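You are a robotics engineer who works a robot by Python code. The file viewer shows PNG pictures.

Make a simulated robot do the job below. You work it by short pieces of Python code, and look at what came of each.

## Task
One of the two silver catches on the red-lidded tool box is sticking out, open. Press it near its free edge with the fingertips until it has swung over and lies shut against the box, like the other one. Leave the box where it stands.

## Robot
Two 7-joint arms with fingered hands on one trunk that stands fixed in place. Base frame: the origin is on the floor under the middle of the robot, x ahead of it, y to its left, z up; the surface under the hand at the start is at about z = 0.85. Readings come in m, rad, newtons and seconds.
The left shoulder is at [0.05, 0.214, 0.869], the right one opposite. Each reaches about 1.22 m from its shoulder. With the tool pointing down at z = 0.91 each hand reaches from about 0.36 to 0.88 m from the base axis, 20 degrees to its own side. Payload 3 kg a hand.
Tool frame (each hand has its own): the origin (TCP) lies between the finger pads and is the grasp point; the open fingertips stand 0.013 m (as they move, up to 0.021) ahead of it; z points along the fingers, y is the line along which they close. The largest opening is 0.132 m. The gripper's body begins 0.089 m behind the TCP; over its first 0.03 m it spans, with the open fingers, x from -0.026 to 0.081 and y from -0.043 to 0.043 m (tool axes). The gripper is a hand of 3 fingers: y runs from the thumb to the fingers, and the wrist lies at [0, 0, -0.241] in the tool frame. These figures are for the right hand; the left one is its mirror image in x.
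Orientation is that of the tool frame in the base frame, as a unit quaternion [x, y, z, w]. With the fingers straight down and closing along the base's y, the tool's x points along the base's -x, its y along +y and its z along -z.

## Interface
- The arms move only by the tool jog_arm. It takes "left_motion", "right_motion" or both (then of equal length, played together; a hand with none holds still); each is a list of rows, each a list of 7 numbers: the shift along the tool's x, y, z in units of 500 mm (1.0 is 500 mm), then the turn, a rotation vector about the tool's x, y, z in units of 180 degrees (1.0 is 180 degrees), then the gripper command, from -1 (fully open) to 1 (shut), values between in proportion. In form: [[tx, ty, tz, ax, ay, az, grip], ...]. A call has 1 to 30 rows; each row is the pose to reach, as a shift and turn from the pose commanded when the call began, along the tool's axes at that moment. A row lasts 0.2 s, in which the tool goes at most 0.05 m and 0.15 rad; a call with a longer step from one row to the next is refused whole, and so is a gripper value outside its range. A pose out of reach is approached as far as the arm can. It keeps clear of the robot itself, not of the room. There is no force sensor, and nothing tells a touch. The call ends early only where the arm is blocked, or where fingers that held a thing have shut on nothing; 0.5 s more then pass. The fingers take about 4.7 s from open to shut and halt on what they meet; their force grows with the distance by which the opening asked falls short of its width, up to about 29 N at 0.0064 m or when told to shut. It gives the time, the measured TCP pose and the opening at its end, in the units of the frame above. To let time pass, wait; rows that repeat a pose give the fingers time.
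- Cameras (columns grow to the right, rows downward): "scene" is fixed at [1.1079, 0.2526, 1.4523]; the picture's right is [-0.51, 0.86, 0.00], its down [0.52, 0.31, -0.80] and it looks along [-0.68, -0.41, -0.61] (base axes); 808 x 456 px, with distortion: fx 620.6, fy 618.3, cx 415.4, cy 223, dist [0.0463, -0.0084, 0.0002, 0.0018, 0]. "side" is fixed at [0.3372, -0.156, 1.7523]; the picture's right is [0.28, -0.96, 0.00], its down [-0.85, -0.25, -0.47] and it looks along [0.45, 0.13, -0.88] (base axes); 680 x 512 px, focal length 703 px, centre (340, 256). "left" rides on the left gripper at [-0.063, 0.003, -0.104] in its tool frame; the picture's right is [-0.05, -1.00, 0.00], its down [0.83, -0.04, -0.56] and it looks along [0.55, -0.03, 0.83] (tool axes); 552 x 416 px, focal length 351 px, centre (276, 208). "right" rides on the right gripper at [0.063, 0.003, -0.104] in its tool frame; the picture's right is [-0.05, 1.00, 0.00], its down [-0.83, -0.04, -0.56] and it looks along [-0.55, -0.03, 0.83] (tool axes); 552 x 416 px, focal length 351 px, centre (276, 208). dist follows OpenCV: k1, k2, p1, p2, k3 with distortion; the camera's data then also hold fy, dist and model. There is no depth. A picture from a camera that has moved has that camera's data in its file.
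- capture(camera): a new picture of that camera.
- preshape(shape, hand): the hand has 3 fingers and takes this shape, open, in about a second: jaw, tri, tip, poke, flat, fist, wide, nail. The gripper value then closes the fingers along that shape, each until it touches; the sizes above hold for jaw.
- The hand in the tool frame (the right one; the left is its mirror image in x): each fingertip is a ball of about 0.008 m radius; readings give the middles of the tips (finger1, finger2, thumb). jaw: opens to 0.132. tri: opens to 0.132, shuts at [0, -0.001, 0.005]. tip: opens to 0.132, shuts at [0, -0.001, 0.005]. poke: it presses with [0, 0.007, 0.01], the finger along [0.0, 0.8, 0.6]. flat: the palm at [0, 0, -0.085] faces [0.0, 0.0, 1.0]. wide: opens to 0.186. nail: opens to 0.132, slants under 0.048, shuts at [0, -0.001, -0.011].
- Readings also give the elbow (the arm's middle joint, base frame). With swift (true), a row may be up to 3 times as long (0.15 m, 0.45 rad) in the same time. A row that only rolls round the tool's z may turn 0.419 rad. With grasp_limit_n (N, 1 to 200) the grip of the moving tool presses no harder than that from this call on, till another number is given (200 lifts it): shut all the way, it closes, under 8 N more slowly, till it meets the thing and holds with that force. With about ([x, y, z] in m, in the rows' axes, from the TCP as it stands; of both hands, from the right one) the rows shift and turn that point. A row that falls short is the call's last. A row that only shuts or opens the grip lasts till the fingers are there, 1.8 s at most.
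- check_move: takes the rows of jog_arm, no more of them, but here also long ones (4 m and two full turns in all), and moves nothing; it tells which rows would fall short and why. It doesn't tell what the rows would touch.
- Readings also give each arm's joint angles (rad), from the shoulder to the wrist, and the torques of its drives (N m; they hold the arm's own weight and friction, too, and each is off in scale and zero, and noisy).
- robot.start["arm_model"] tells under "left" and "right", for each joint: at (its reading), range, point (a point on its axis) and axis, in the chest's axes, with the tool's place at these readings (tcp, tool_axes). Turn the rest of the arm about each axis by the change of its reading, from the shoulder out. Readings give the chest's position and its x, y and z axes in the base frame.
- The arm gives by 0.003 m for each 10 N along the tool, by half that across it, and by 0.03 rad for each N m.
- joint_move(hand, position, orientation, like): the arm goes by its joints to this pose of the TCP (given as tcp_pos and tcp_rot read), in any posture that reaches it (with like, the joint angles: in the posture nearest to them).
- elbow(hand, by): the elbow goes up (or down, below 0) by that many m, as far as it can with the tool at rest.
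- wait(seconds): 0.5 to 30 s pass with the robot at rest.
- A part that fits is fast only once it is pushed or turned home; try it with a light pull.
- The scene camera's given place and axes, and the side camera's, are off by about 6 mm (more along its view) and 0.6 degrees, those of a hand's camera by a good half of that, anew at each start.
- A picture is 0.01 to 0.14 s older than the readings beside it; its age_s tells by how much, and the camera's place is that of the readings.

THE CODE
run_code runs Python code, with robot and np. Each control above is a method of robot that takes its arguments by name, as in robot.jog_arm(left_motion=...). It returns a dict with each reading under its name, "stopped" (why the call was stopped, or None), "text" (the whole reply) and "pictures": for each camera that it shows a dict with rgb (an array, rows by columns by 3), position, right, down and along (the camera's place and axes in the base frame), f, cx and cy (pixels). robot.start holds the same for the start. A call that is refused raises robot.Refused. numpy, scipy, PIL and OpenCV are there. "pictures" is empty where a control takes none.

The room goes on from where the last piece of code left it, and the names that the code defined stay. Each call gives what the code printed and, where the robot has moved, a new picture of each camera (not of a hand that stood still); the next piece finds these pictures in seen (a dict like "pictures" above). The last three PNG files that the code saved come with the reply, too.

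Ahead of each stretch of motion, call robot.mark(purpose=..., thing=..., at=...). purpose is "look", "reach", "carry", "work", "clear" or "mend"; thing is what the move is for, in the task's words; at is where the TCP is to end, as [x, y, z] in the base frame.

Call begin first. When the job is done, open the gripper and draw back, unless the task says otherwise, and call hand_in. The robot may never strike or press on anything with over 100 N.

Request:
begin()

```text
The code runs in /workdir/runs/start0.
time_s: 0.0
left_tcp_pos: [0.5135, 0.1414, 1.1325]
left_tcp_rot: [0.051, 0.999, 0.0, 0.001]
left_gripper_width: 0.1319
left_shape: jaw
left_fingertips: [[-0.0121, 0.0742, 0.0047], [0.012, 0.0737, 0.0052], [0.0001, -0.0755, 0.004]]
left_joint angles: [-0.117, 0.063, -0.026, 0.335, 0.052, 0.538, 1.599]
left_joint torques: [-0.08, -12.88, 0.78, -4.91, 0.06, -0.08, 0.09]
left_elbow: [0.2667, 0.1715, 1.4713]
right_tcp_pos: [0.5374, -0.329, 1.1085]
right_tcp_rot: [0.051, 0.999, 0.0, 0.0]
right_gripper_width: 0.132
right_shape: jaw
right_fingertips: [[0.0118, 0.0733, 0.0047], [-0.0124, 0.0731, 0.0047], [-0.0009, -0.0753, 0.0037]]
right_joint angles: [0.347, 0.089, -0.08, 0.325, 0.157, 0.524, -1.773]
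right_joint torques: [-1.03, -12.67, 1.45, -4.77, 0.05, 0.06, 0.02]
right_elbow: [0.3037, -0.2574, 1.454]
chest position: [0.0003, 0.0006, 0.9538]
chest axes: [[1.0, 0.0, 0.0], [0.0, 1.0, 0.0], [0.0, 0.0, 1.0]]
at 0 s; pictures: scene, right, left, side
```

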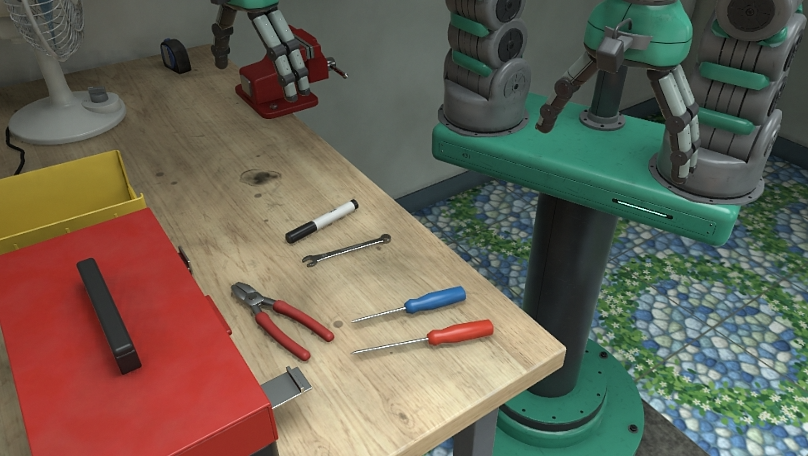

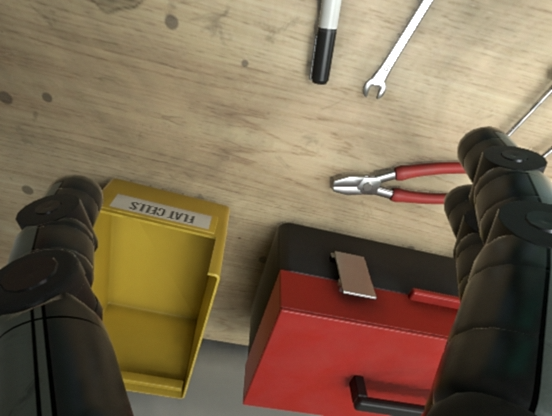

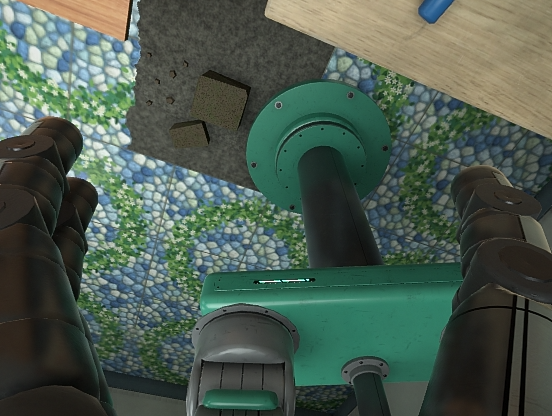

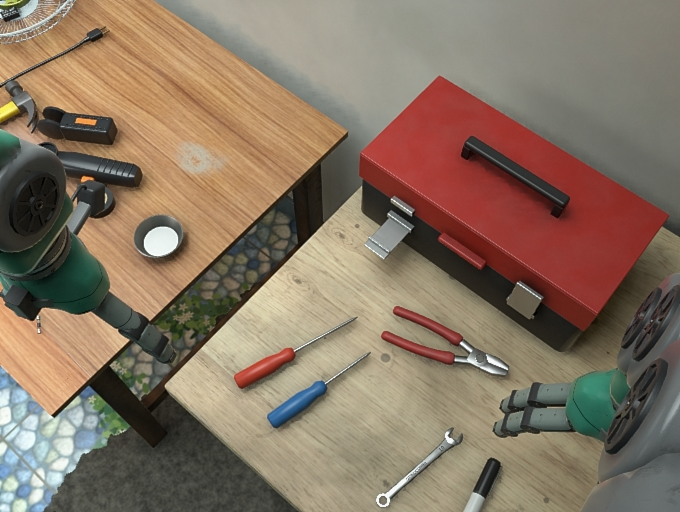

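```python
from PIL import Image
import cv2
S=robot.start
print(S.keys())
P=S['pictures']
for k,v in P.items():
    print(k,{a:b for a,b in v.items() if a!='rgb'})
def crop(img,box,s,name):
    im=Image.fromarray(img).crop(box); im=im.resize((im.width*s,im.height*s),Image.BICUBIC); im.save(name)
crop(P['side']['rgb'],(350,180,440,270),10,'a.png')
crop(P['scene']['rgb'],(240,345,330,425),10,'b.png')
crop(P['side']['rgb'],(480,260,570,340),10,'c.png')
print(S['arm_model'])
```

```text
dict_keys(['stopped', 'text', 'time_s', 'left_tcp_pos', 'left_tcp_rot', 'left_gripper_width', 'left_shape', 'left_fingertips', 'left_joint angles', 'left_joint torques', 'left_elbow', 'right_tcp_pos', 'right_tcp_rot', 'right_gripper_width', 'right_shape', 'right_fingertips', 'right_joint angles', 'right_joint torques', 'right_elbow', 'chest position', 'chest axes', 'pictures', 'arm_model'])
scene {'position': array([1.1079, 0.2526, 1.4523]), 'right': array([-0.5138,  0.8579,  0.    ]), 'down': array([ 0.5197,  0.3112, -0.7957]), 'along': array([-0.6826, -0.4088, -0.6057]), 'f': 620.6, 'cx': 415.4, 'cy': 223.0, 'fy': 618.3, 'dist': array([ 0.0463, -0.0084,  0.0002,  0.0018,  0.    ]), 'model': 'radial', 'age_s': 0.022}
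right {'position': array([ 0.4746, -0.3204,  1.2113]), 'right': array([ 1.54e-01,  9.88e-01, -2.00e-04]), 'down': array([ 0.8219, -0.1279,  0.5552]), 'along': array([ 0.5485, -0.0857, -0.8318]), 'f': 350.6, 'cx': 276.0, 'cy': 208.0, 'age_s': 0.034}
left {'position': array([0.5783, 0.138 , 1.2372]), 'right': array([-4.950e-02, -9.987e-01, -2.000e-04]), 'down': array([-0.8309,  0.0411,  0.555 ]), 'along': array([-0.5543,  0.0276, -0.8319]), 'f': 350.6, 'cx': 276.0, 'cy': 208.0, 'age_s': 0.036}
side {'position': array([ 0.3372, -0.156 ,  1.7523]), 'right': array([ 0.2812, -0.9596,  0.    ]), 'down': array([-0.8488, -0.2488, -0.4665]), 'along': array([ 0.4477,  0.1312, -0.8845]), 'f': 703.4, 'cx': 340.0, 'cy': 256.0, 'age_s': 0.026}
{'left': {'at': [-0.11711, 0.0637, -0.02705, 0.33475, 0.05323, 0.53721, 1.59802], 'range': [[-2.46091, 2.46091], [-0.41888, 0.64577], [-0.62832, 0.62832], [-0.29671, 0.64577], [-2.86234, 2.86234], [-0.68068, 0.68068], [-3.00197, 3.00197]], 'point': [[0.05, 0.2138, -0.085], [0.0643, 0.2121, 0.1508], [0.0927, 0.2067, 0.2995], [0.2701, 0.1723, 0.5163], [0.3451, 0.1626, 0.5194], [0.5145, 0.1405, 0.4208], [0.5145, 0.1405, 0.3608]], 'axis': [[0.0, 0.0, 1.0], [0.3505, 2.9795, 0.0], [-1.9502, 0.2294, 0.3796], [0.5073, 3.962, 0.2121], [-0.9908, 0.129, -0.0407], [0.3875, 2.9749, -0.0002], [0.0001, 0.0001, 1.0]], 'slides': [False, False, False, False, False, False, False], 'tcp': [0.5145, 0.1405, 0.1795], 'tool_axes': [[-0.9948, 0.1021, 0.0001], [0.1021, 0.9948, -0.0001], [-0.0001, -0.0001, -1.0]]}, 'right': {'at': [0.3475, 0.08884, -0.08116, 0.32481, 0.15638, 0.52412, -1.77273], 'range': [[-2.46091, 2.46091], [-0.41888, 0.64577], [-0.62832, 0.62832], [-0.29671, 0.64577], [-2.86234, 2.86234], [-0.68068, 0.68068], [-3.00197, 3.00197]], 'point': [[0.05, -0.2137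, -0.085], [0.0689, -0.2206, 0.15], [0.1085, -0.2284, 0.296], [0.3039, -0.2561, 0.4994], [0.3761, -0.2788, 0.4995], [0.5374, -0.3294, 0.3962], [0.5374, -0.3294, 0.3362]], 'axis': [[0.0, 0.0, -1.0], [1.0217, 2.8207, 0.0], [1.814, -0.6571, -0.527], [1.1842, 3.7695, -0.6235], [0.9541, -0.2995, 0.0014], [0.8985, 2.8623, -0.0002], [-0.0002, 0.0, -1.0]], 'slides': [False, False, False, False, False, False, False], 'tcp': [0.5373, -0.3294, 0.1548], 'tool_axes': [[-0.9948, 0.1021, 0.0002], [0.1021, 0.9948, 0.0], [-0.0002, 0.0, -1.0]]}}
at 0 s; pictures: a.png, b.png, c.png
```

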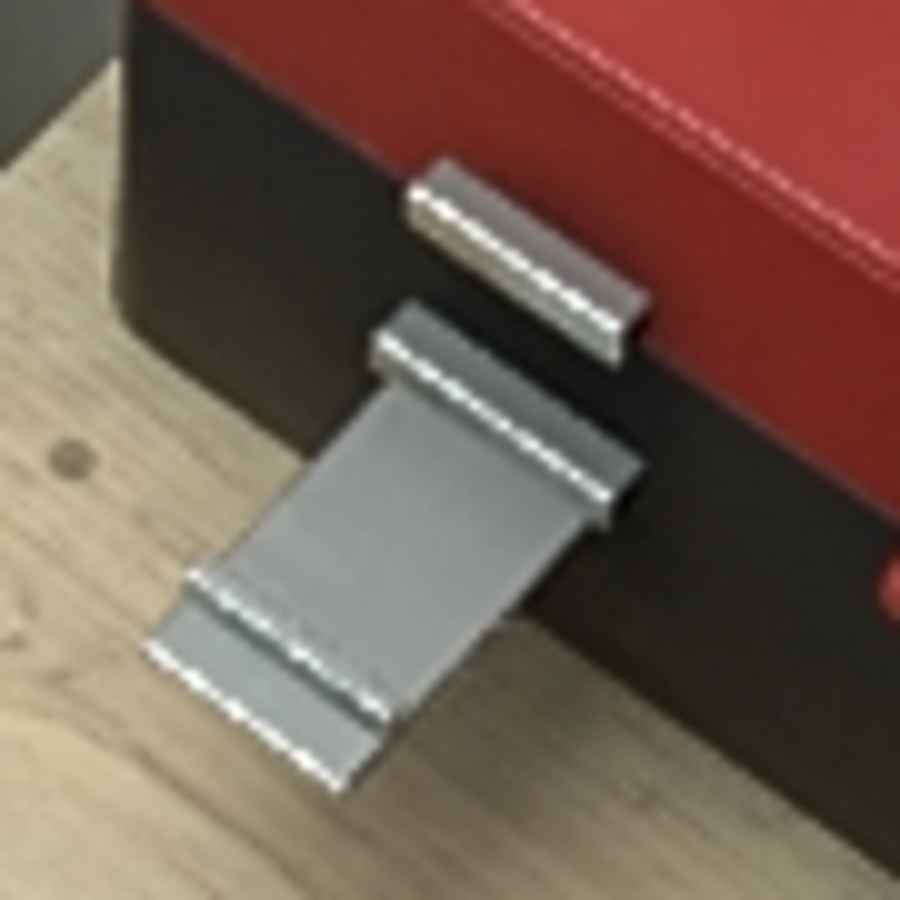

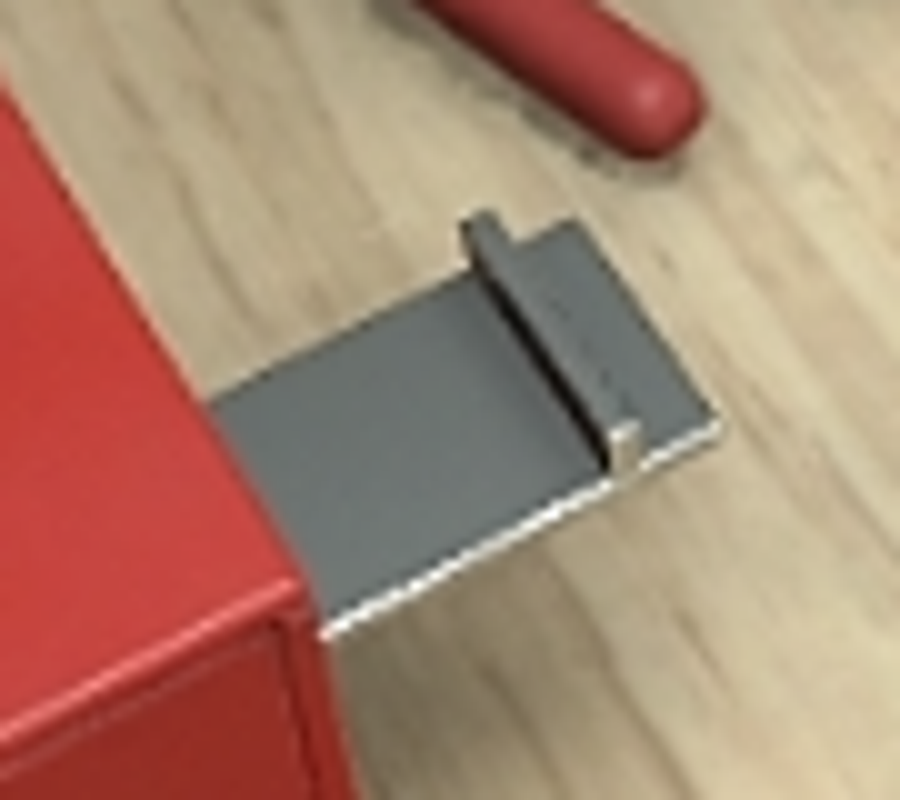

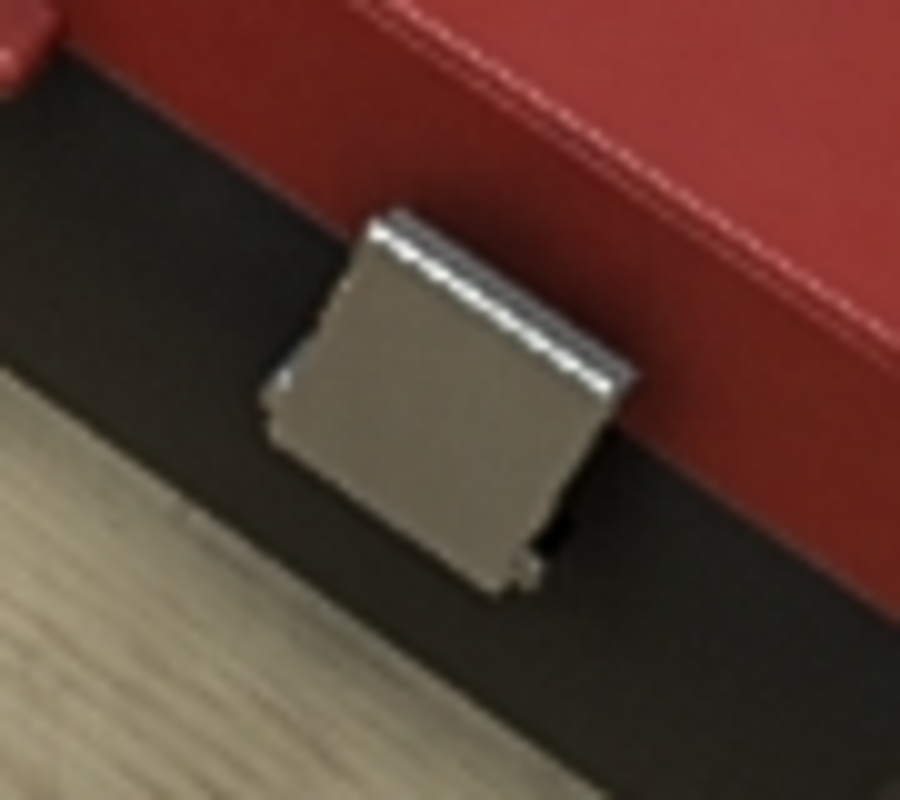

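```python
def ray(c,uv):
    u,v=uv
    if 'dist' in c:
        K=np.array([[c['f'],0,c['cx']],[0,c['fy'],c['cy']],[0,0,1]])
        x,y=cv2.undistortPoints(np.array([[[u,v]]],float),K,np.array(c['dist']))[0,0]
    else: x=(u-c['cx'])/c['f']; y=(v-c['cy'])/c['f']
    d=c['along']+x*c['right']+y*c['down']; return np.array(c['position']),d/np.linalg.norm(d)
def proj(c,p):
    q=np.array(p)-c['position']; x=q@c['right']; y=q@c['down']; z=q@c['along']
    if 'dist' in c:
        K=np.array([[c['f'],0,c['cx']],[0,c['fy'],c['cy']],[0,0,1]])
        return cv2.projectPoints(np.array([[x,y,z]]),np.zeros(3),np.zeros(3),K,np.array(c['dist']))[0][0,0]
    return np.array([c['cx']+c['f']*x/z,c['cy']+c['f']*y/z])
def tri(obs):
    A=np.zeros((3,3));b=np.zeros(3);rs=[]
    for c,uv in obs:
        o,d=ray(c,uv);M=np.eye(3)-np.outer(d,d);A+=M;b+=M@o;rs.append((o,M))
    p=np.linalg.solve(A,b);return p,[np.linalg.norm(M@(p-o)) for o,M in rs]
def onz(c,uv,z):
    o,d=ray(c,uv);return o+d*(z-o[2])/d[2]
np.set_printoptions(precision=4,suppress=True)
sd,sc,rt=P['side'],P['scene'],P['right']
print('tip L',tri([(sd,(364.2,244.9)),(sc,(312.0,387.3))]))
print('tip R',tri([(sd,(384.1,259.0)),(sc,(297.5,366.6))]))
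print('rib L',tri([(sd,(369,237.2)),(sc,(302.5,387.8))]))
print('rib R',tri([(sd,(389,251.8)),(sc,(288,366.3))]))
crop(P['side']['rgb'],(340,60,680,370),3,'a.png')
crop(P['scene']['rgb'],(0,180,340,456),3,'b.png')
crop(P['right']['rgb'],(230,200,470,416),4,'c.png')
```

```text
tip L (array([ 0.7962, -0.0601,  0.9016]), [np.float64(0.0038793498018194587), np.float64(0.003879349801819401)])
tip R (array([ 0.7824, -0.0918,  0.9019]), [np.float64(0.0036644225649152167), np.float64(0.003664422564915181)])
rib L (array([ 0.8059, -0.0641,  0.9089]), [np.float64(0.003982347542476252), np.float64(0.003982347542476251)])
rib R (array([ 0.7915, -0.0962,  0.9091]), [np.float64(0.00400340135890166), np.float64(0.004003401358901678)])
at 0 s; pictures: a.png, b.png, c.png
```

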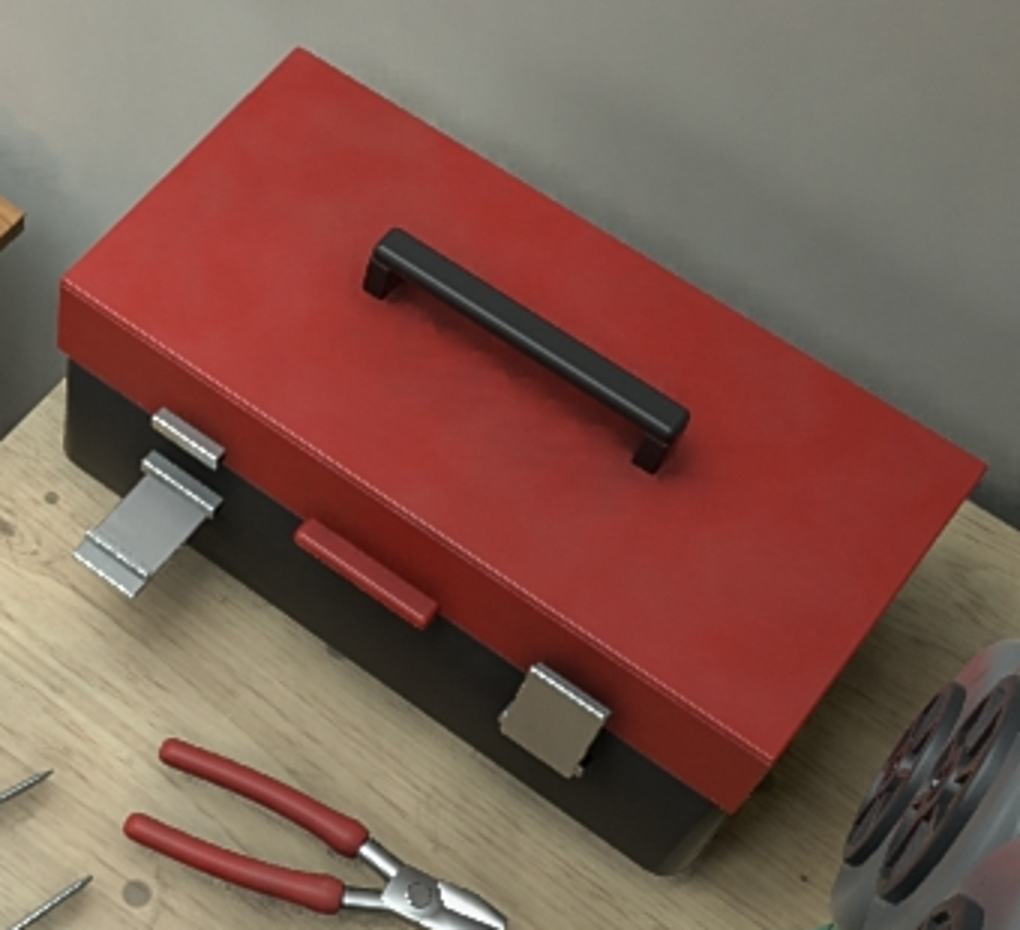

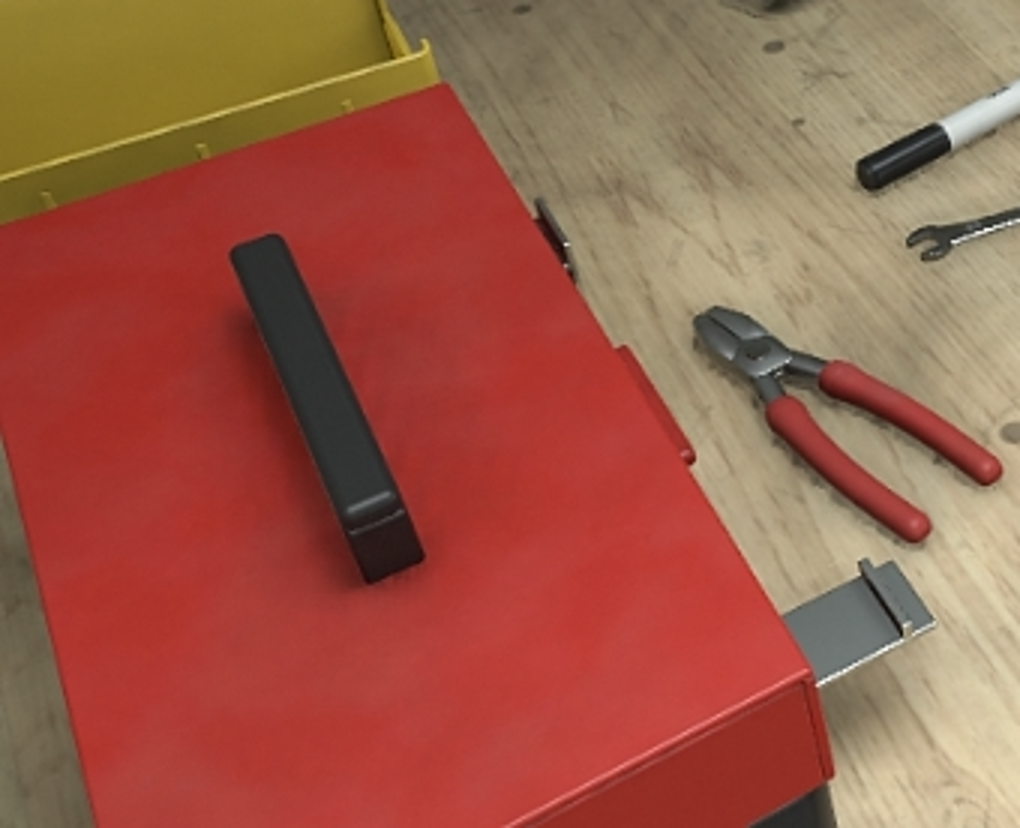

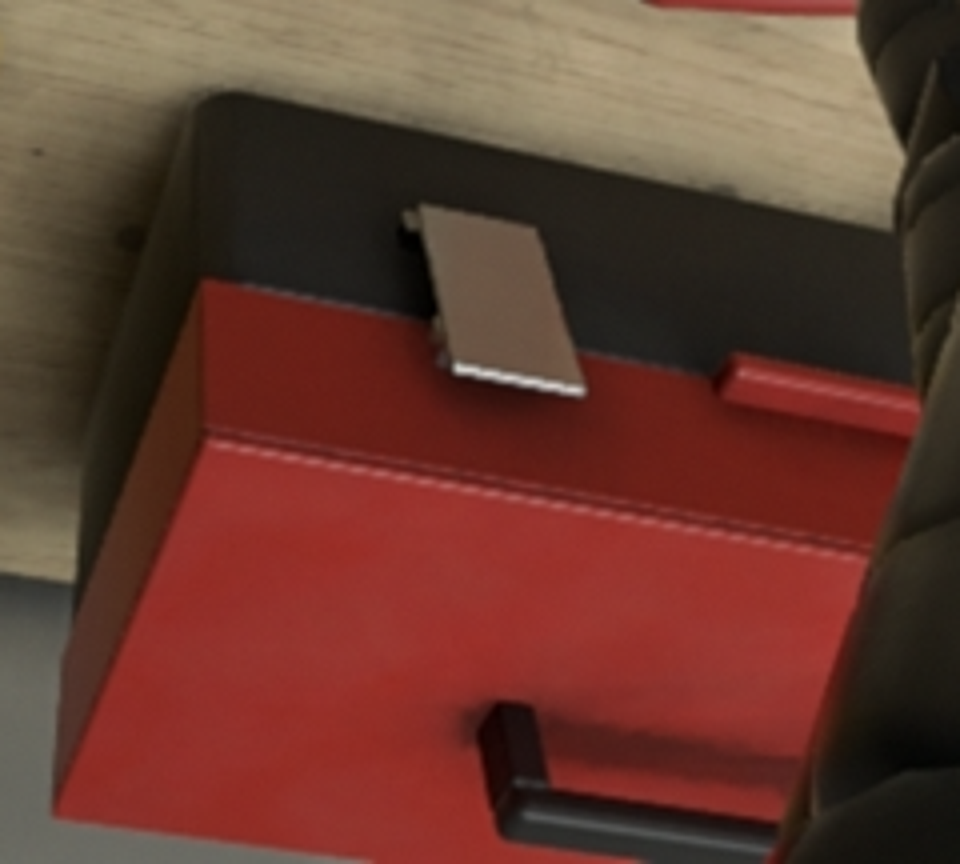

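```python
crop(P['side']['rgb'],(320,290,570,512),4,'a.png')
crop(P['scene']['rgb'],(170,160,420,382),4,'b.png')
crop(P['right']['rgb'],(230,0,552,222),4,'c.png')
```

```text
at 0 s; pictures: a.png, b.png, c.png
```

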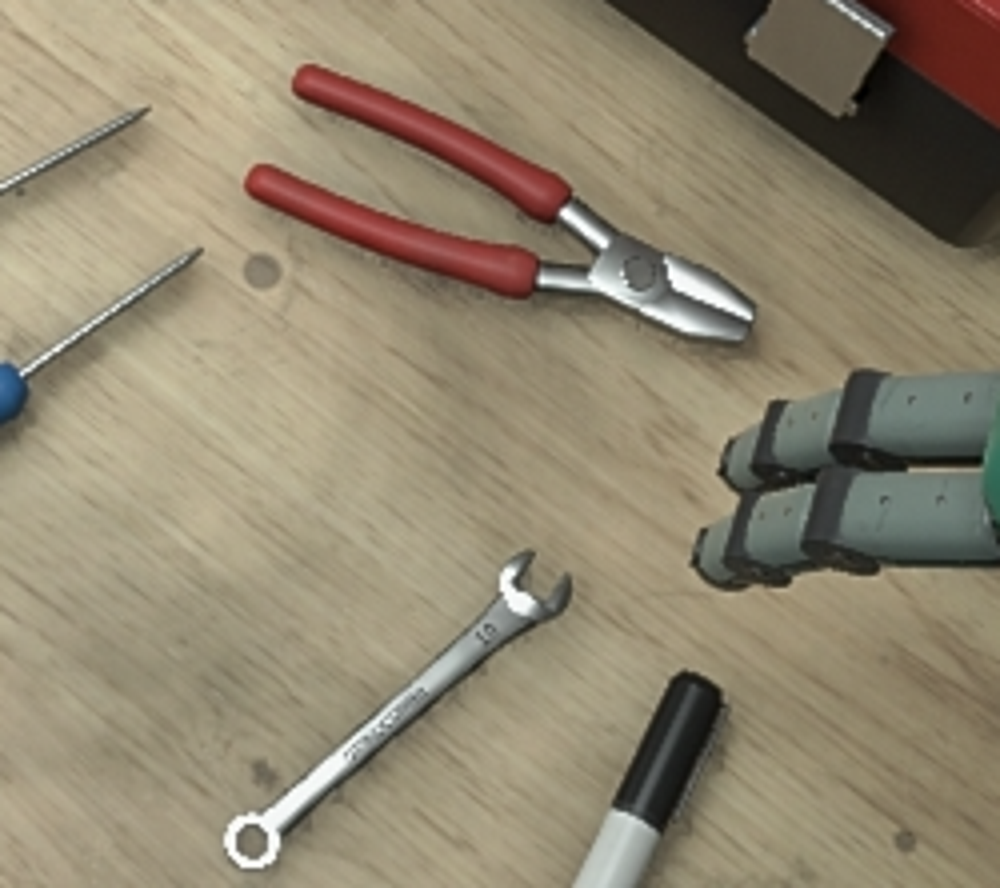

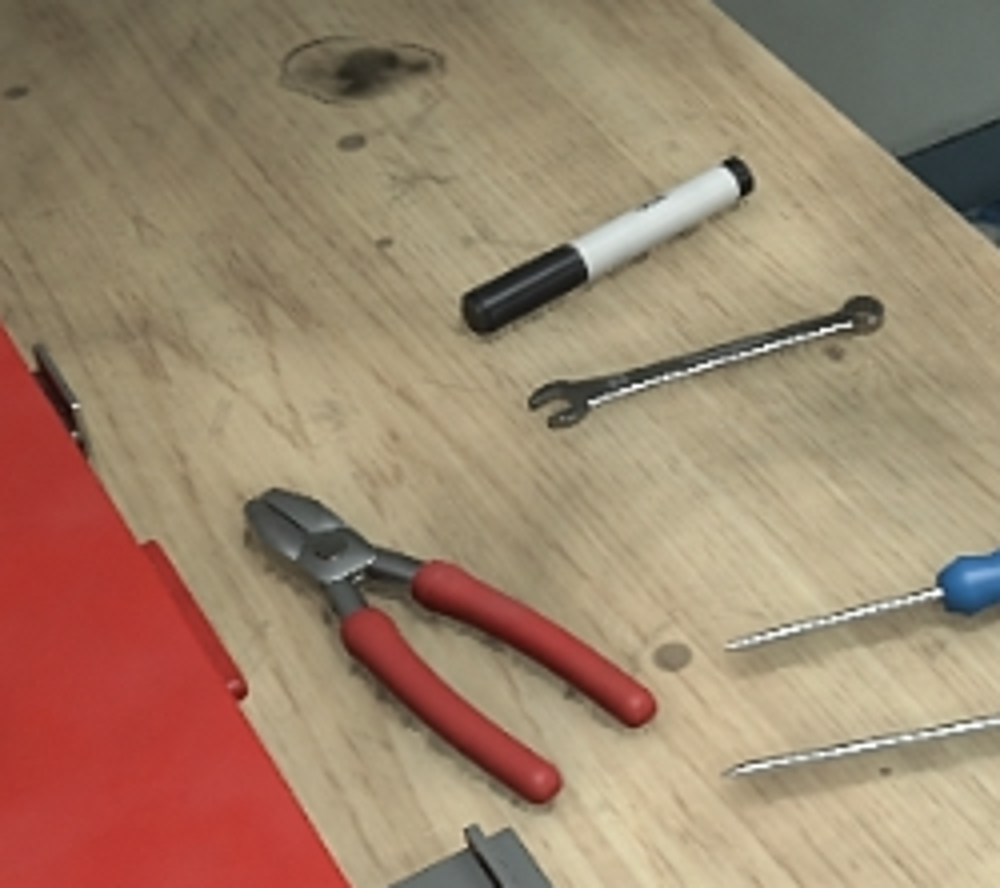

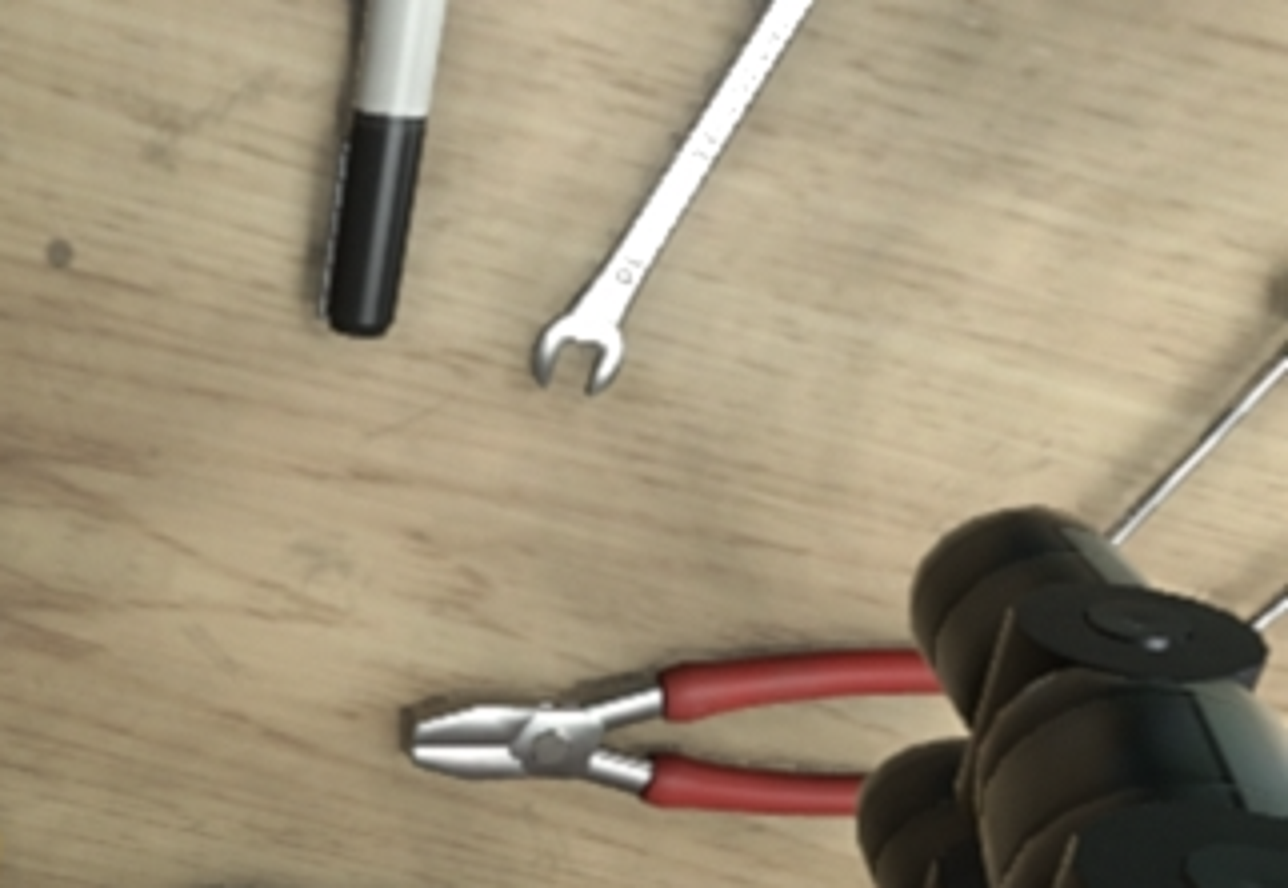

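```python
from scipy.spatial.transform import Rotation as Rot
from scipy.optimize import least_squares
A=lambda x,y:(320+x/4,290+y/4)
B=lambda x,y:(170+x/4,160+y/4)
C=lambda x,y:(230+x/4,y/4)
pts={
'lidTFL':dict(side=(361.3,153),scene=(269.3,404.3)),
'lidTFR':dict(side=(597.3,313.3),scene=(148.7,208),right=(282,309.5)),
'lidTBR':dict(side=(669,215.3),right=(243.5,403.8)),
'lidBFR':dict(side=(584.3,331.3),right=(280.8,270)),
'lidBFL':dict(side=(359,175.3),scene=(277.7,439)),
'cTL':dict(side=(517.2,282.6),right=(376,297.5),scene=(189.3,261)),
'cTR':dict(side=(541.3,298.9),right=(343.8,292.3),scene=(180,246.3)),
'cBL':dict(side=(507.2,304.2),right=(364.5,257)),
'cBR':dict(side=(529.7,319.7),right=(335,251)),
'tipL':dict(side=(364.2,244.9),scene=(312.0,387.3)),
'tipR':dict(side=(384.1,259.0),scene=(297.5,366.6)),
'ribL':dict(side=(369,237.2),scene=(302.5,387.8)),
'ribR':dict(side=(389,251.8),scene=(288,366.3)),
'knot':dict(side=A(262,271),scene=B(673,656)),
'spot':dict(side=A(905,841),scene=B(384,244),right=C(60,253)),
'spot2':dict(side=A(264,772),scene=B(835,352)),
'spot3':dict(side=A(19,191),scene=B(885,771)),
'spot4':dict(scene=B(351,143),right=(171.5,21.5)),
'spot5':dict(scene=B(15,93),right=(47,97.5)),
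'pivot':dict(side=A(639,273),scene=B(326,546),right=C(548,746)),
'wr1':dict(side=A(531,551),scene=B(550,424),right=C(590,393)),
'wr2':dict(side=A(569,574),scene=B(530,405),right=C(544,386)),
'ring':dict(side=A(252,840),scene=B(863,313)),
'sdb':dict(side=A(203,249),scene=B(724,648)),
'sdr':dict(side=A(151,108),scene=B(722,774)),
}
tablepts=['knot','spot','spot2','spot3','spot4','spot5']
def adj(c,d):
    c=dict(c);R=Rot.from_rotvec(d[3:]).as_matrix()
    c['position']=c['position']+d[:3]
    for k in('right','down','along'):c[k]=R@c[k]
    return c
def bundle(cams,pts,sig):
    names=list(pts);cn=list(cams)
    x0=np.concatenate([np.zeros(6*len(cn))]+[tri([(cams[k],uv) for k,uv in pts[n].items()])[0] for n in names]+[[0.85]])
    def un(x):
        return {k:adj(cams[k],x[6*i:6*i+6]) for i,k in enumerate(cn)},dict(zip(names,x[6*len(cn):-1].reshape(-1,3)))
    def res(x):
        cs,X=un(x);r=[]
        for n in names:
            for k,uv in pts[n].items(): r+=list((proj(cs[k],X[n])-uv)/0.5)
        for i,k in enumerate(cn): r+=list(x[6*i:6*i+3]/sig[k][0])+list(x[6*i+3:6*i+6]/sig[k][1])
        for n in tablepts: r.append((X[n][2]-x[-1])/0.0005)
        r.append((x[-1]-0.85)/0.005)
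        return np.array(r)
    s=least_squares(res,x0);cs,X=un(s.x)
    print('cost',s.cost,'table',s.x[-1]);print(s.x[:6*len(cn)].reshape(-1,6))
    return cs,X
sig=dict(side=(.004,.006),scene=(.004,.006),right=(.002,.004))
cs,X=bundle(dict(side=sd,scene=sc,right=rt),pts,sig)
for n in X: print(n,X[n],[np.round(proj(cs[k],X[n])-uv,1) for k,uv in pts[n].items()])
a=X['lidTFL']-X['lidTFR'];print(a,np.linalg.norm(a));a[2]=0;a/=np.linalg.norm(a)
nin=np.array([a[1],-a[0],0]);print(a,nin,np.degrees(np.arctan2(nin[1],nin[0])))
O=(X['lidTFL']+X['lidTFR'])/2;O[2]=0
loc=lambda p:np.array([(p-O)@nin,(p-O)@a,p[2]])
for n in X: print(n,loc(X[n]))
```

```text
cost 6.8913425770240675 table 0.8458287500958723
[[ 0.001  -0.0007 -0.0017 -0.001  -0.0015 -0.0028]
 [-0.0016  0.0021 -0.0003  0.0037  0.0023  0.0022]
 [ 0.0001 -0.0004  0.0011 -0.0012 -0.002  -0.0019]]
lidTFL [ 0.8802 -0.0296  0.991 ] [array([-0.2,  0.1]), array([-0.2, -0. ])]
lidTFR [ 0.7349 -0.3563  0.9921] [array([0.1, 0.1]), array([-0.,  0.]), array([0.1, 0. ])]
lidTBR [ 0.8945 -0.4271  0.9931] [array([-0.2, -0. ]), array([-0.2,  0. ])]
lidBFR [ 0.7326 -0.3567  0.9417] [array([-0.1,  0. ]), array([-0.1,  0. ])]
lidBFL [ 0.8799 -0.0284  0.9394] [array([ 0.1, -0.1]), array([0.1, 0. ])]
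cTL [ 0.7624 -0.2632  0.9662] [array([0.1, 0.1]), array([-0. ,  0.1]), array([0.2, 0.1])]
cTR [ 0.7488 -0.2949  0.9663] [array([-0.1, -0.1]), array([ 0.3, -0.4]), array([-0.5, -0.3])]
cBL [ 0.7581 -0.2631  0.9096] [array([-0.2,  0.1]), array([-0.1,  0.2])]
cBR [ 0.7463 -0.2956  0.9066] [array([ 0., -0.]), array([ 0., -0.])]
tipL [ 0.7959 -0.06    0.9014] [array([ 0.1, -0. ]), array([0.1, 0. ])]
tipR [ 0.7821 -0.0917  0.9016] [array([-0.,  0.]), array([-0., -0.])]
ribL [ 0.8056 -0.064   0.9085] [array([ 0.2, -0.1]), array([0.1, 0. ])]
ribR [ 0.7912 -0.0962  0.9086] [array([ 0.3, -0.1]), array([0.2, 0. ])]
knot [ 0.6659 -0.1269  0.8458] [array([-0.1, -0. ]), array([-0.1, -0.1])]
spot [ 0.543  -0.3629  0.8457] [array([ 0.1, -0.2]), array([ 0.1, -0.2]), array([-0. , -0.1])]
spot2 [ 0.5072 -0.1684  0.846 ] [array([-0. ,  0.2]), array([-0.1,  0.4])]
spot3 [ 0.6708 -0.0399  0.8458] [array([ 0.1, -0.1]), array([ 0.1, -0.1])]
spot4 [ 0.4966 -0.4229  0.8458] [array([0.1, 0. ]), array([-0.,  0.])]
spot5 [ 0.5439 -0.5733  0.8458] [array([0., 0.]), array([-0.,  0.])]
pivot [ 0.6955 -0.2487  0.8594] [array([0.4, 0. ]), array([0.5, 0.2]), array([0. , 0.2])]
wr1 [ 0.5975 -0.234   0.8478] [array([0.1, 0.2]), array([-0.2,  0.1]), array([ 0.2, -0. ])]
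wr2 [ 0.5934 -0.2464  0.8489] [array([-0.4, -0.1]), array([-0.1, -0.1]), array([-0.2,  0. ])]
ring [ 0.486  -0.1696  0.8509] [array([-0.2,  0. ]), array([-0.2, -0. ])]
sdb [ 0.6634 -0.1066  0.8583] [array([ 0.1, -0. ]), array([0.1, 0. ])]
sdr [ 0.7074 -0.076   0.8587] [array([-0.1,  0. ]), array([-0.1, -0. ])]
[ 0.1453  0.3267 -0.0012] 0.35751614600538023
[0.4064 0.9137 0.    ] [ 0.9137 -0.4064  0.    ] -23.97698242205953
lidTFL [-0.      0.1788  0.991 ]
lidTFR [-0.     -0.1788  0.9921]
lidTBR [ 0.1746 -0.1786  0.9931]
lidBFR [-0.0019 -0.1801  0.9417]
lidBFL [-0.0008  0.1797  0.9394]
cTL [-0.0127 -0.0825  0.9662]
cTR [-0.0123 -0.1171  0.9663]
cBL [-0.0167 -0.0842  0.9096]
cBR [-0.0143 -0.1187  0.9066]
tipL [-0.0647  0.1168  0.9014]
tipR [-0.0644  0.0822  0.9016]
ribL [-0.0541  0.117   0.9085]
ribR [-0.0542  0.0818  0.9086]
knot [-0.1563  0.0028  0.8458]
spot [-0.1727 -0.2628  0.8457]
spot2 [-0.2844 -0.0996  0.846 ]
spot3 [-0.1872  0.0843  0.8458]
spot4 [-0.1907 -0.3364  0.8458]
spot5 [-0.0863 -0.4547  0.8458]
pivot [-0.0798 -0.0965  0.8594]
wr1 [-0.1753 -0.1228  0.8478]
wr2 [-0.1739 -0.1358  0.8489]
ring [-0.3033 -0.1094  0.8509]
sdb [-0.1667  0.0203  0.8583]
sdr [-0.139   0.0661  0.8587]
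at 0 s; pictures: none, as the robot has not moved
```

```python
Z=np.array([0,0,1.])
glob=lambda n_,a_,z_:O+n_*nin+a_*a+z_*Z
def ona(c,uv,a0):
    o,d=ray(c,uv);return o+d*(a0-(o-O)@a)/(d@a)
for nm,uv,a0 in [('fL',(388,213.8),.1195),('fR',(411,230),.0795),('bL',(391.3,210),.1195),('bR',(414.5,226.2),.0795)]:
    print(nm,[loc(onz(cs['side'],uv,z)) for z in(.912,.916,.92)])
def Rtool(th):
    th=np.radians(th);z=np.sin(th)*nin-np.cos(th)*Z;y=np.cos(th)*nin+np.sin(th)*Z
    return Rot.from_matrix(np.c_[np.cross(y,z),y,z])
def rows_from(p0,R0,poses,g):
    return [list(R0.inv().apply(p-p0)/0.5)+list((R0.inv()*R).as_rotvec()/np.pi)+[g] for p,R in poses]
p0=np.array(S['left_tcp_pos']);R0=Rot.from_quat(S['left_tcp_rot'])
for th in(35,45,55):
    r=robot.check_move(left_motion=rows_from(p0,R0,[(glob(-.1,.0995,.9),Rtool(th)),(glob(-.055,.0995,.887),Rtool(th)),(glob(-.02,.0995,.96),Rtool(th))],-1))
    print(th,r['text'])
robot.mark(purpose='reach',thing='open silver catch of the tool box',at=[float(v) for v in glob(-.09,.0995,.89)])
r=robot.preshape(shape='poke',hand='left');print(r['text'])
```

```text
fL [array([-0.0098,  0.1193,  0.912 ]), array([-0.0119,  0.118 ,  0.916 ]), array([-0.014 ,  0.1167,  0.92  ])]
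fR [array([-0.0098,  0.079 ,  0.912 ]), array([-0.0119,  0.0779,  0.916 ]), array([-0.014 ,  0.0768,  0.92  ])]
bL [array([-0.002 ,  0.1197,  0.912 ]), array([-0.0041,  0.1183,  0.916 ]), array([-0.0062,  0.117 ,  0.92  ])]
bR [array([-0.0019,  0.079 ,  0.912 ]), array([-0.004 ,  0.0779,  0.916 ]), array([-0.0061,  0.0767,  0.92  ])]
35 every row is in reach
left fingertips at the last pose, as now bent (base frame): [[0.883, -0.132, 0.998], [0.893, -0.11, 0.998], [0.776, -0.071, 0.914]]
45 every row is in reach
left fingertips at the last pose, as now bent (base frame): [[0.877, -0.129, 1.009], [0.886, -0.107, 1.009], [0.784, -0.074, 0.904]]
55 every row is in reach
left fingertips at the last pose, as now bent (base frame): [[0.868, -0.125, 1.018], [0.878, -0.103, 1.018], [0.794, -0.079, 0.896]]
time_s: 1.6
left_tcp_pos: [0.5135, 0.1414, 1.1325]
left_tcp_rot: [0.051, 0.999, 0.0, 0.001]
left_gripper_width: 0.0001
left_shape: poke
left_fingertips: [[-0.012, 0.0156, -0.0178], [0.0115, 0.0145, -0.0174], [-0.0001, 0.0256, -0.0143]]
left_joint angles: [-0.117, 0.063, -0.026, 0.335, 0.054, 0.538, 1.599]
left_joint torques: [-0.03, -12.89, 0.57, -4.84, -0.04, -0.02, 0.08]
left_elbow: [0.2667, 0.1715, 1.4713]
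right_tcp_pos: [0.5374, -0.3291, 1.1084]
right_tcp_rot: [0.051, 0.999, 0.0, 0.0]
right_gripper_width: 0.132
right_shape: jaw
right_fingertips: [[0.0118, 0.0733, 0.0047], [-0.0124, 0.0731, 0.0047], [-0.0009, -0.0753, 0.0037]]
right_joint angles: [0.347, 0.089, -0.08, 0.325, 0.157, 0.524, -1.773]
right_joint torques: [-0.99, -12.93, 1.49, -4.67, 0.12, -0.03, 0.02]
right_elbow: [0.3037, -0.2574, 1.454]
chest position: [0.0003, 0.0006, 0.9538]
chest axes: [[1.0, 0.0, 0.0], [0.0, 1.0, 0.0], [0.0, 0.0, 1.0]]
at 2 s; pictures: scene, left, side
```

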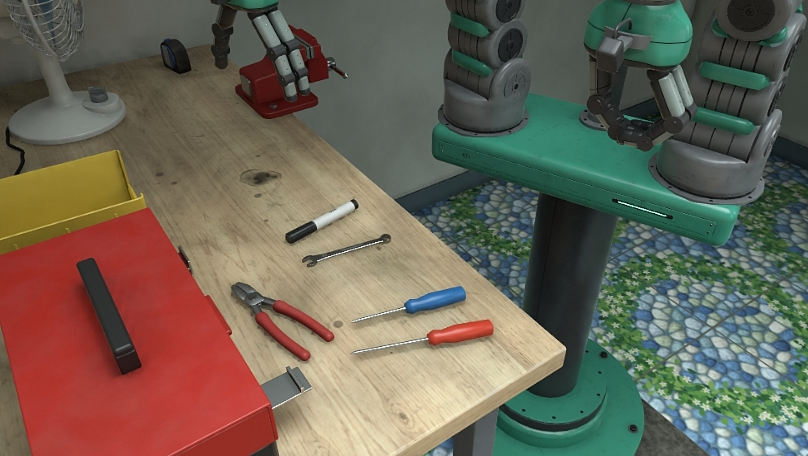

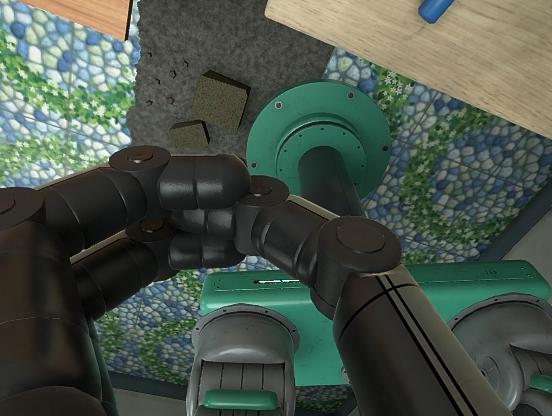

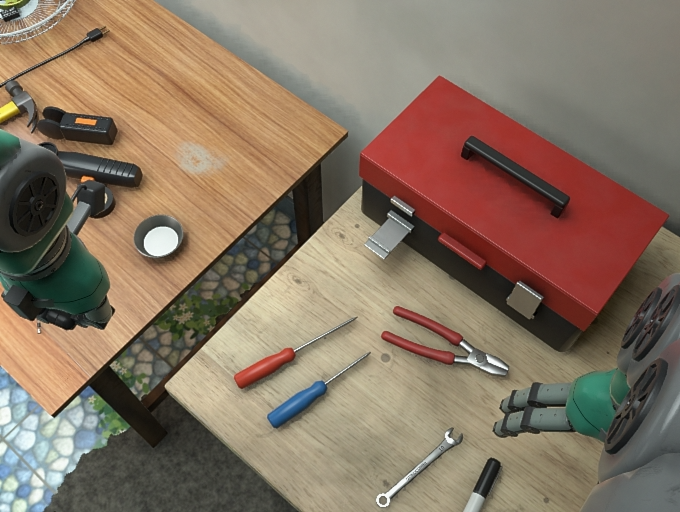

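```python
r=robot.capture(camera='scene');print(r['text'])
crop(r['pictures']['scene']['rgb'],(560,20,720,170),6,'a.png')
r=robot.capture(camera='left');print(r['text'])
crop(r['pictures']['left']['rgb'],(0,100,420,350),3,'b.png')
r=robot.check_move(left_motion=[[0,0,0,0,0,0,-1]]);print(r['text'])
```

```text
taken
taken
every row is in reach
left fingertips at the last pose, as now bent (base frame): [[0.528, 0.154, 1.151], [0.504, 0.157, 1.151], [0.517, 0.166, 1.147]]
at 2 s; pictures: scene, side, a.png, b.png
```

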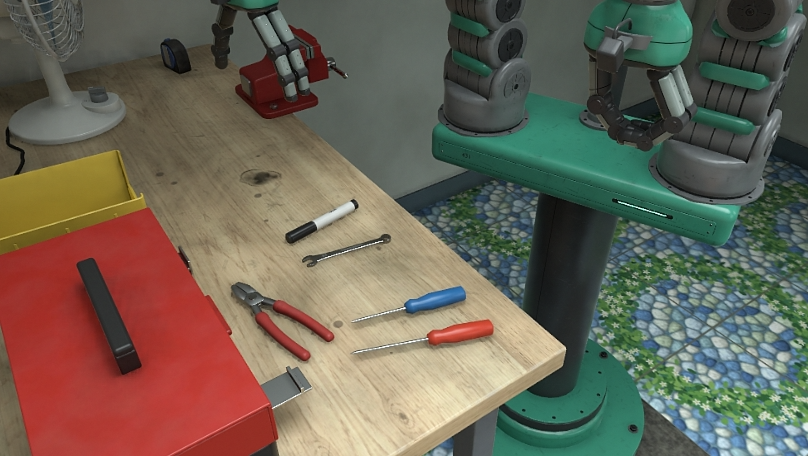

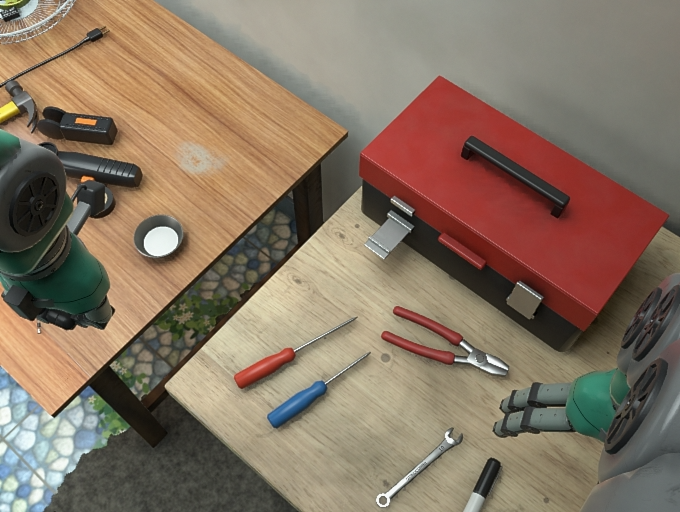

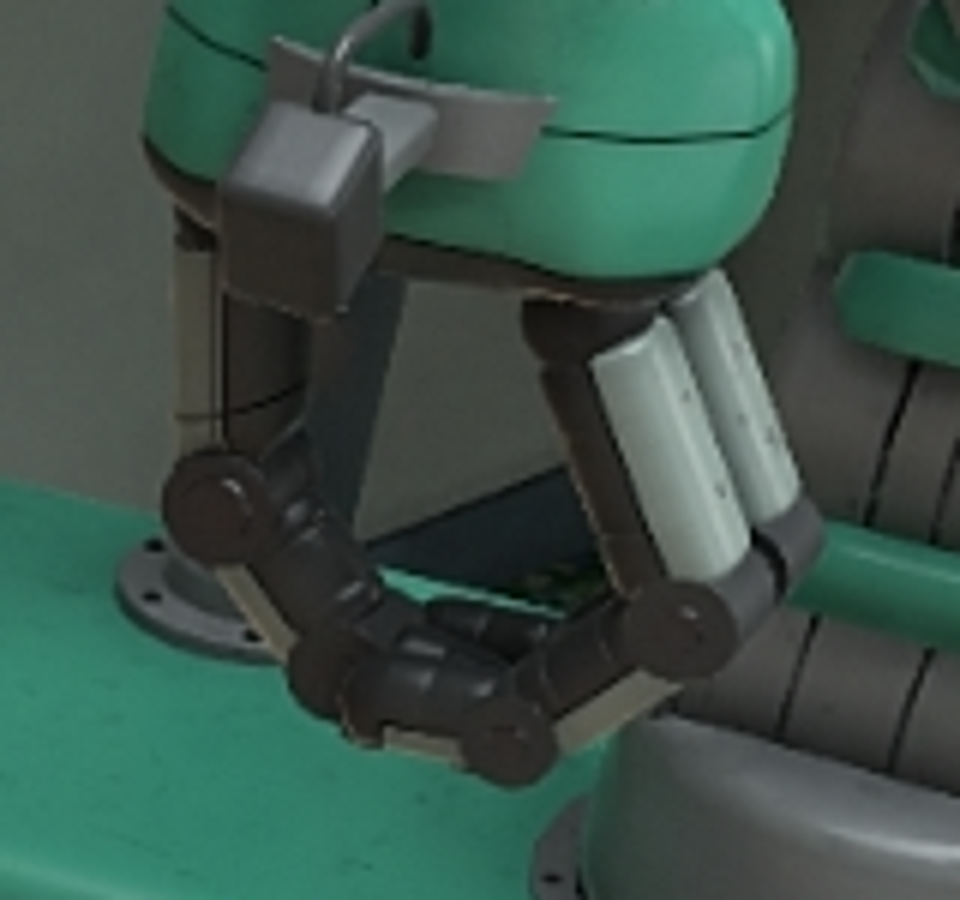

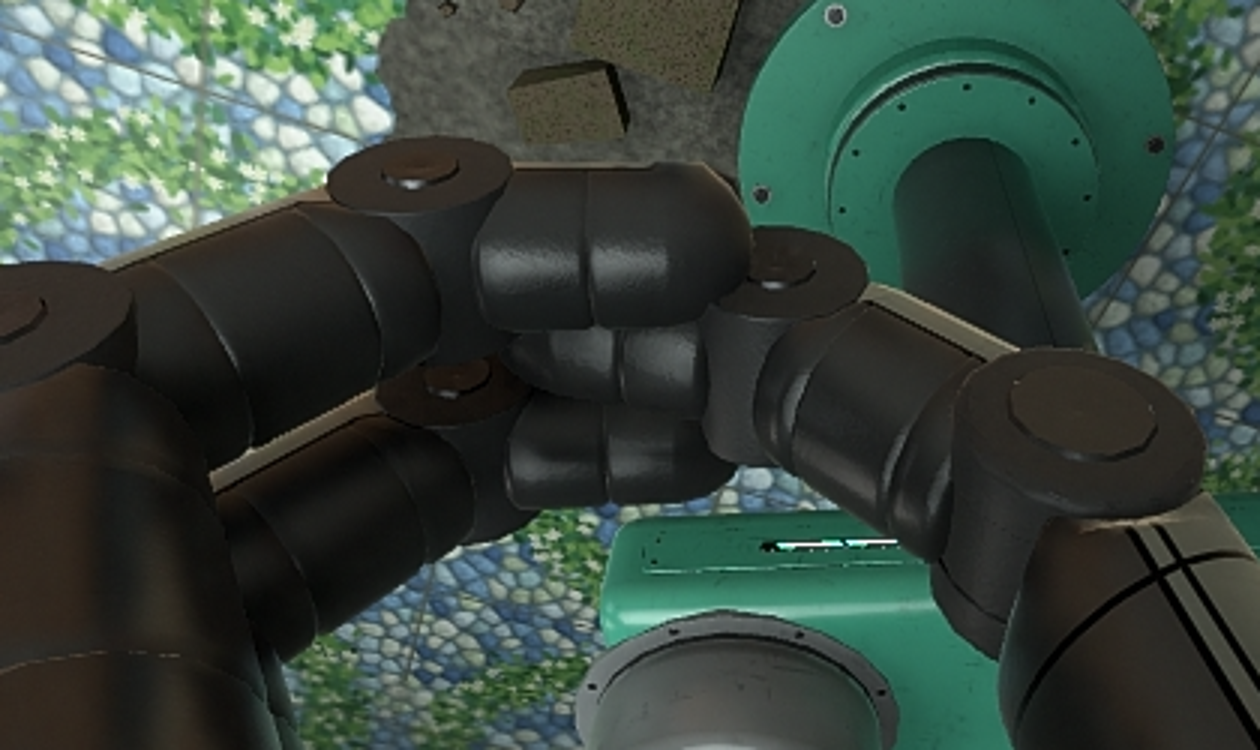

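```python
robot.mark(purpose='mend',thing='fingertips for the open silver catch',at=[float(v) for v in p0])
r=robot.preshape(shape='jaw',hand='left');print(r['left_fingertips'],r['left_gripper_width'],r['left_tcp_pos'],r['left_tcp_rot'])
F=np.array([0,.008,.005]);RT=Rtool(60)
p0=np.array(r['left_tcp_pos']);R0=Rot.from_quat(r['left_tcp_rot'])
p1=glob(-.098,.0995,.894)-RT.apply(F)
N=28;rv=(R0.inv()*RT).as_rotvec();poses=[]
for i in range(1,N+1):
    t=i/N;s=t*t*(3-2*t)
    poses.append((p0+s*(p1-p0),R0*Rot.from_rotvec(rv*s)))
rows=rows_from(p0,R0,poses,1)
print(p1,np.linalg.norm(rv)*1.5/N)
print(robot.check_move(left_motion=rows)['text'])
for uv in[(292,355),(238,380),(325,388),(270,420),(397,311),(385,336)]: print(loc(onz(cs['side'],uv,.858)))
```

```text
[[-0.012, 0.0739, 0.0058], [0.0117, 0.0748, 0.0061], [-0.0002, -0.0715, 0.0076]] 0.132 [0.5135, 0.1414, 1.1325] [0.051, 0.999, 0.0, 0.001]
[ 0.7508 -0.0588  0.8896] 0.11112667644483147
every row is in reach
left fingertips at the last pose, as now bent (base frame): [[0.785, -0.088, 0.951], [0.795, -0.066, 0.951], [0.723, -0.047, 0.825]]
[-0.2377  0.0984  0.858 ]
[-0.3091  0.1294  0.858 ]
[-0.2436  0.0351  0.858 ]
[-0.3208  0.0614  0.858 ]
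[-0.0968  0.0305  0.858 ]
[-0.1363  0.0203  0.858 ]
at 2 s; pictures: scene, left, side
```

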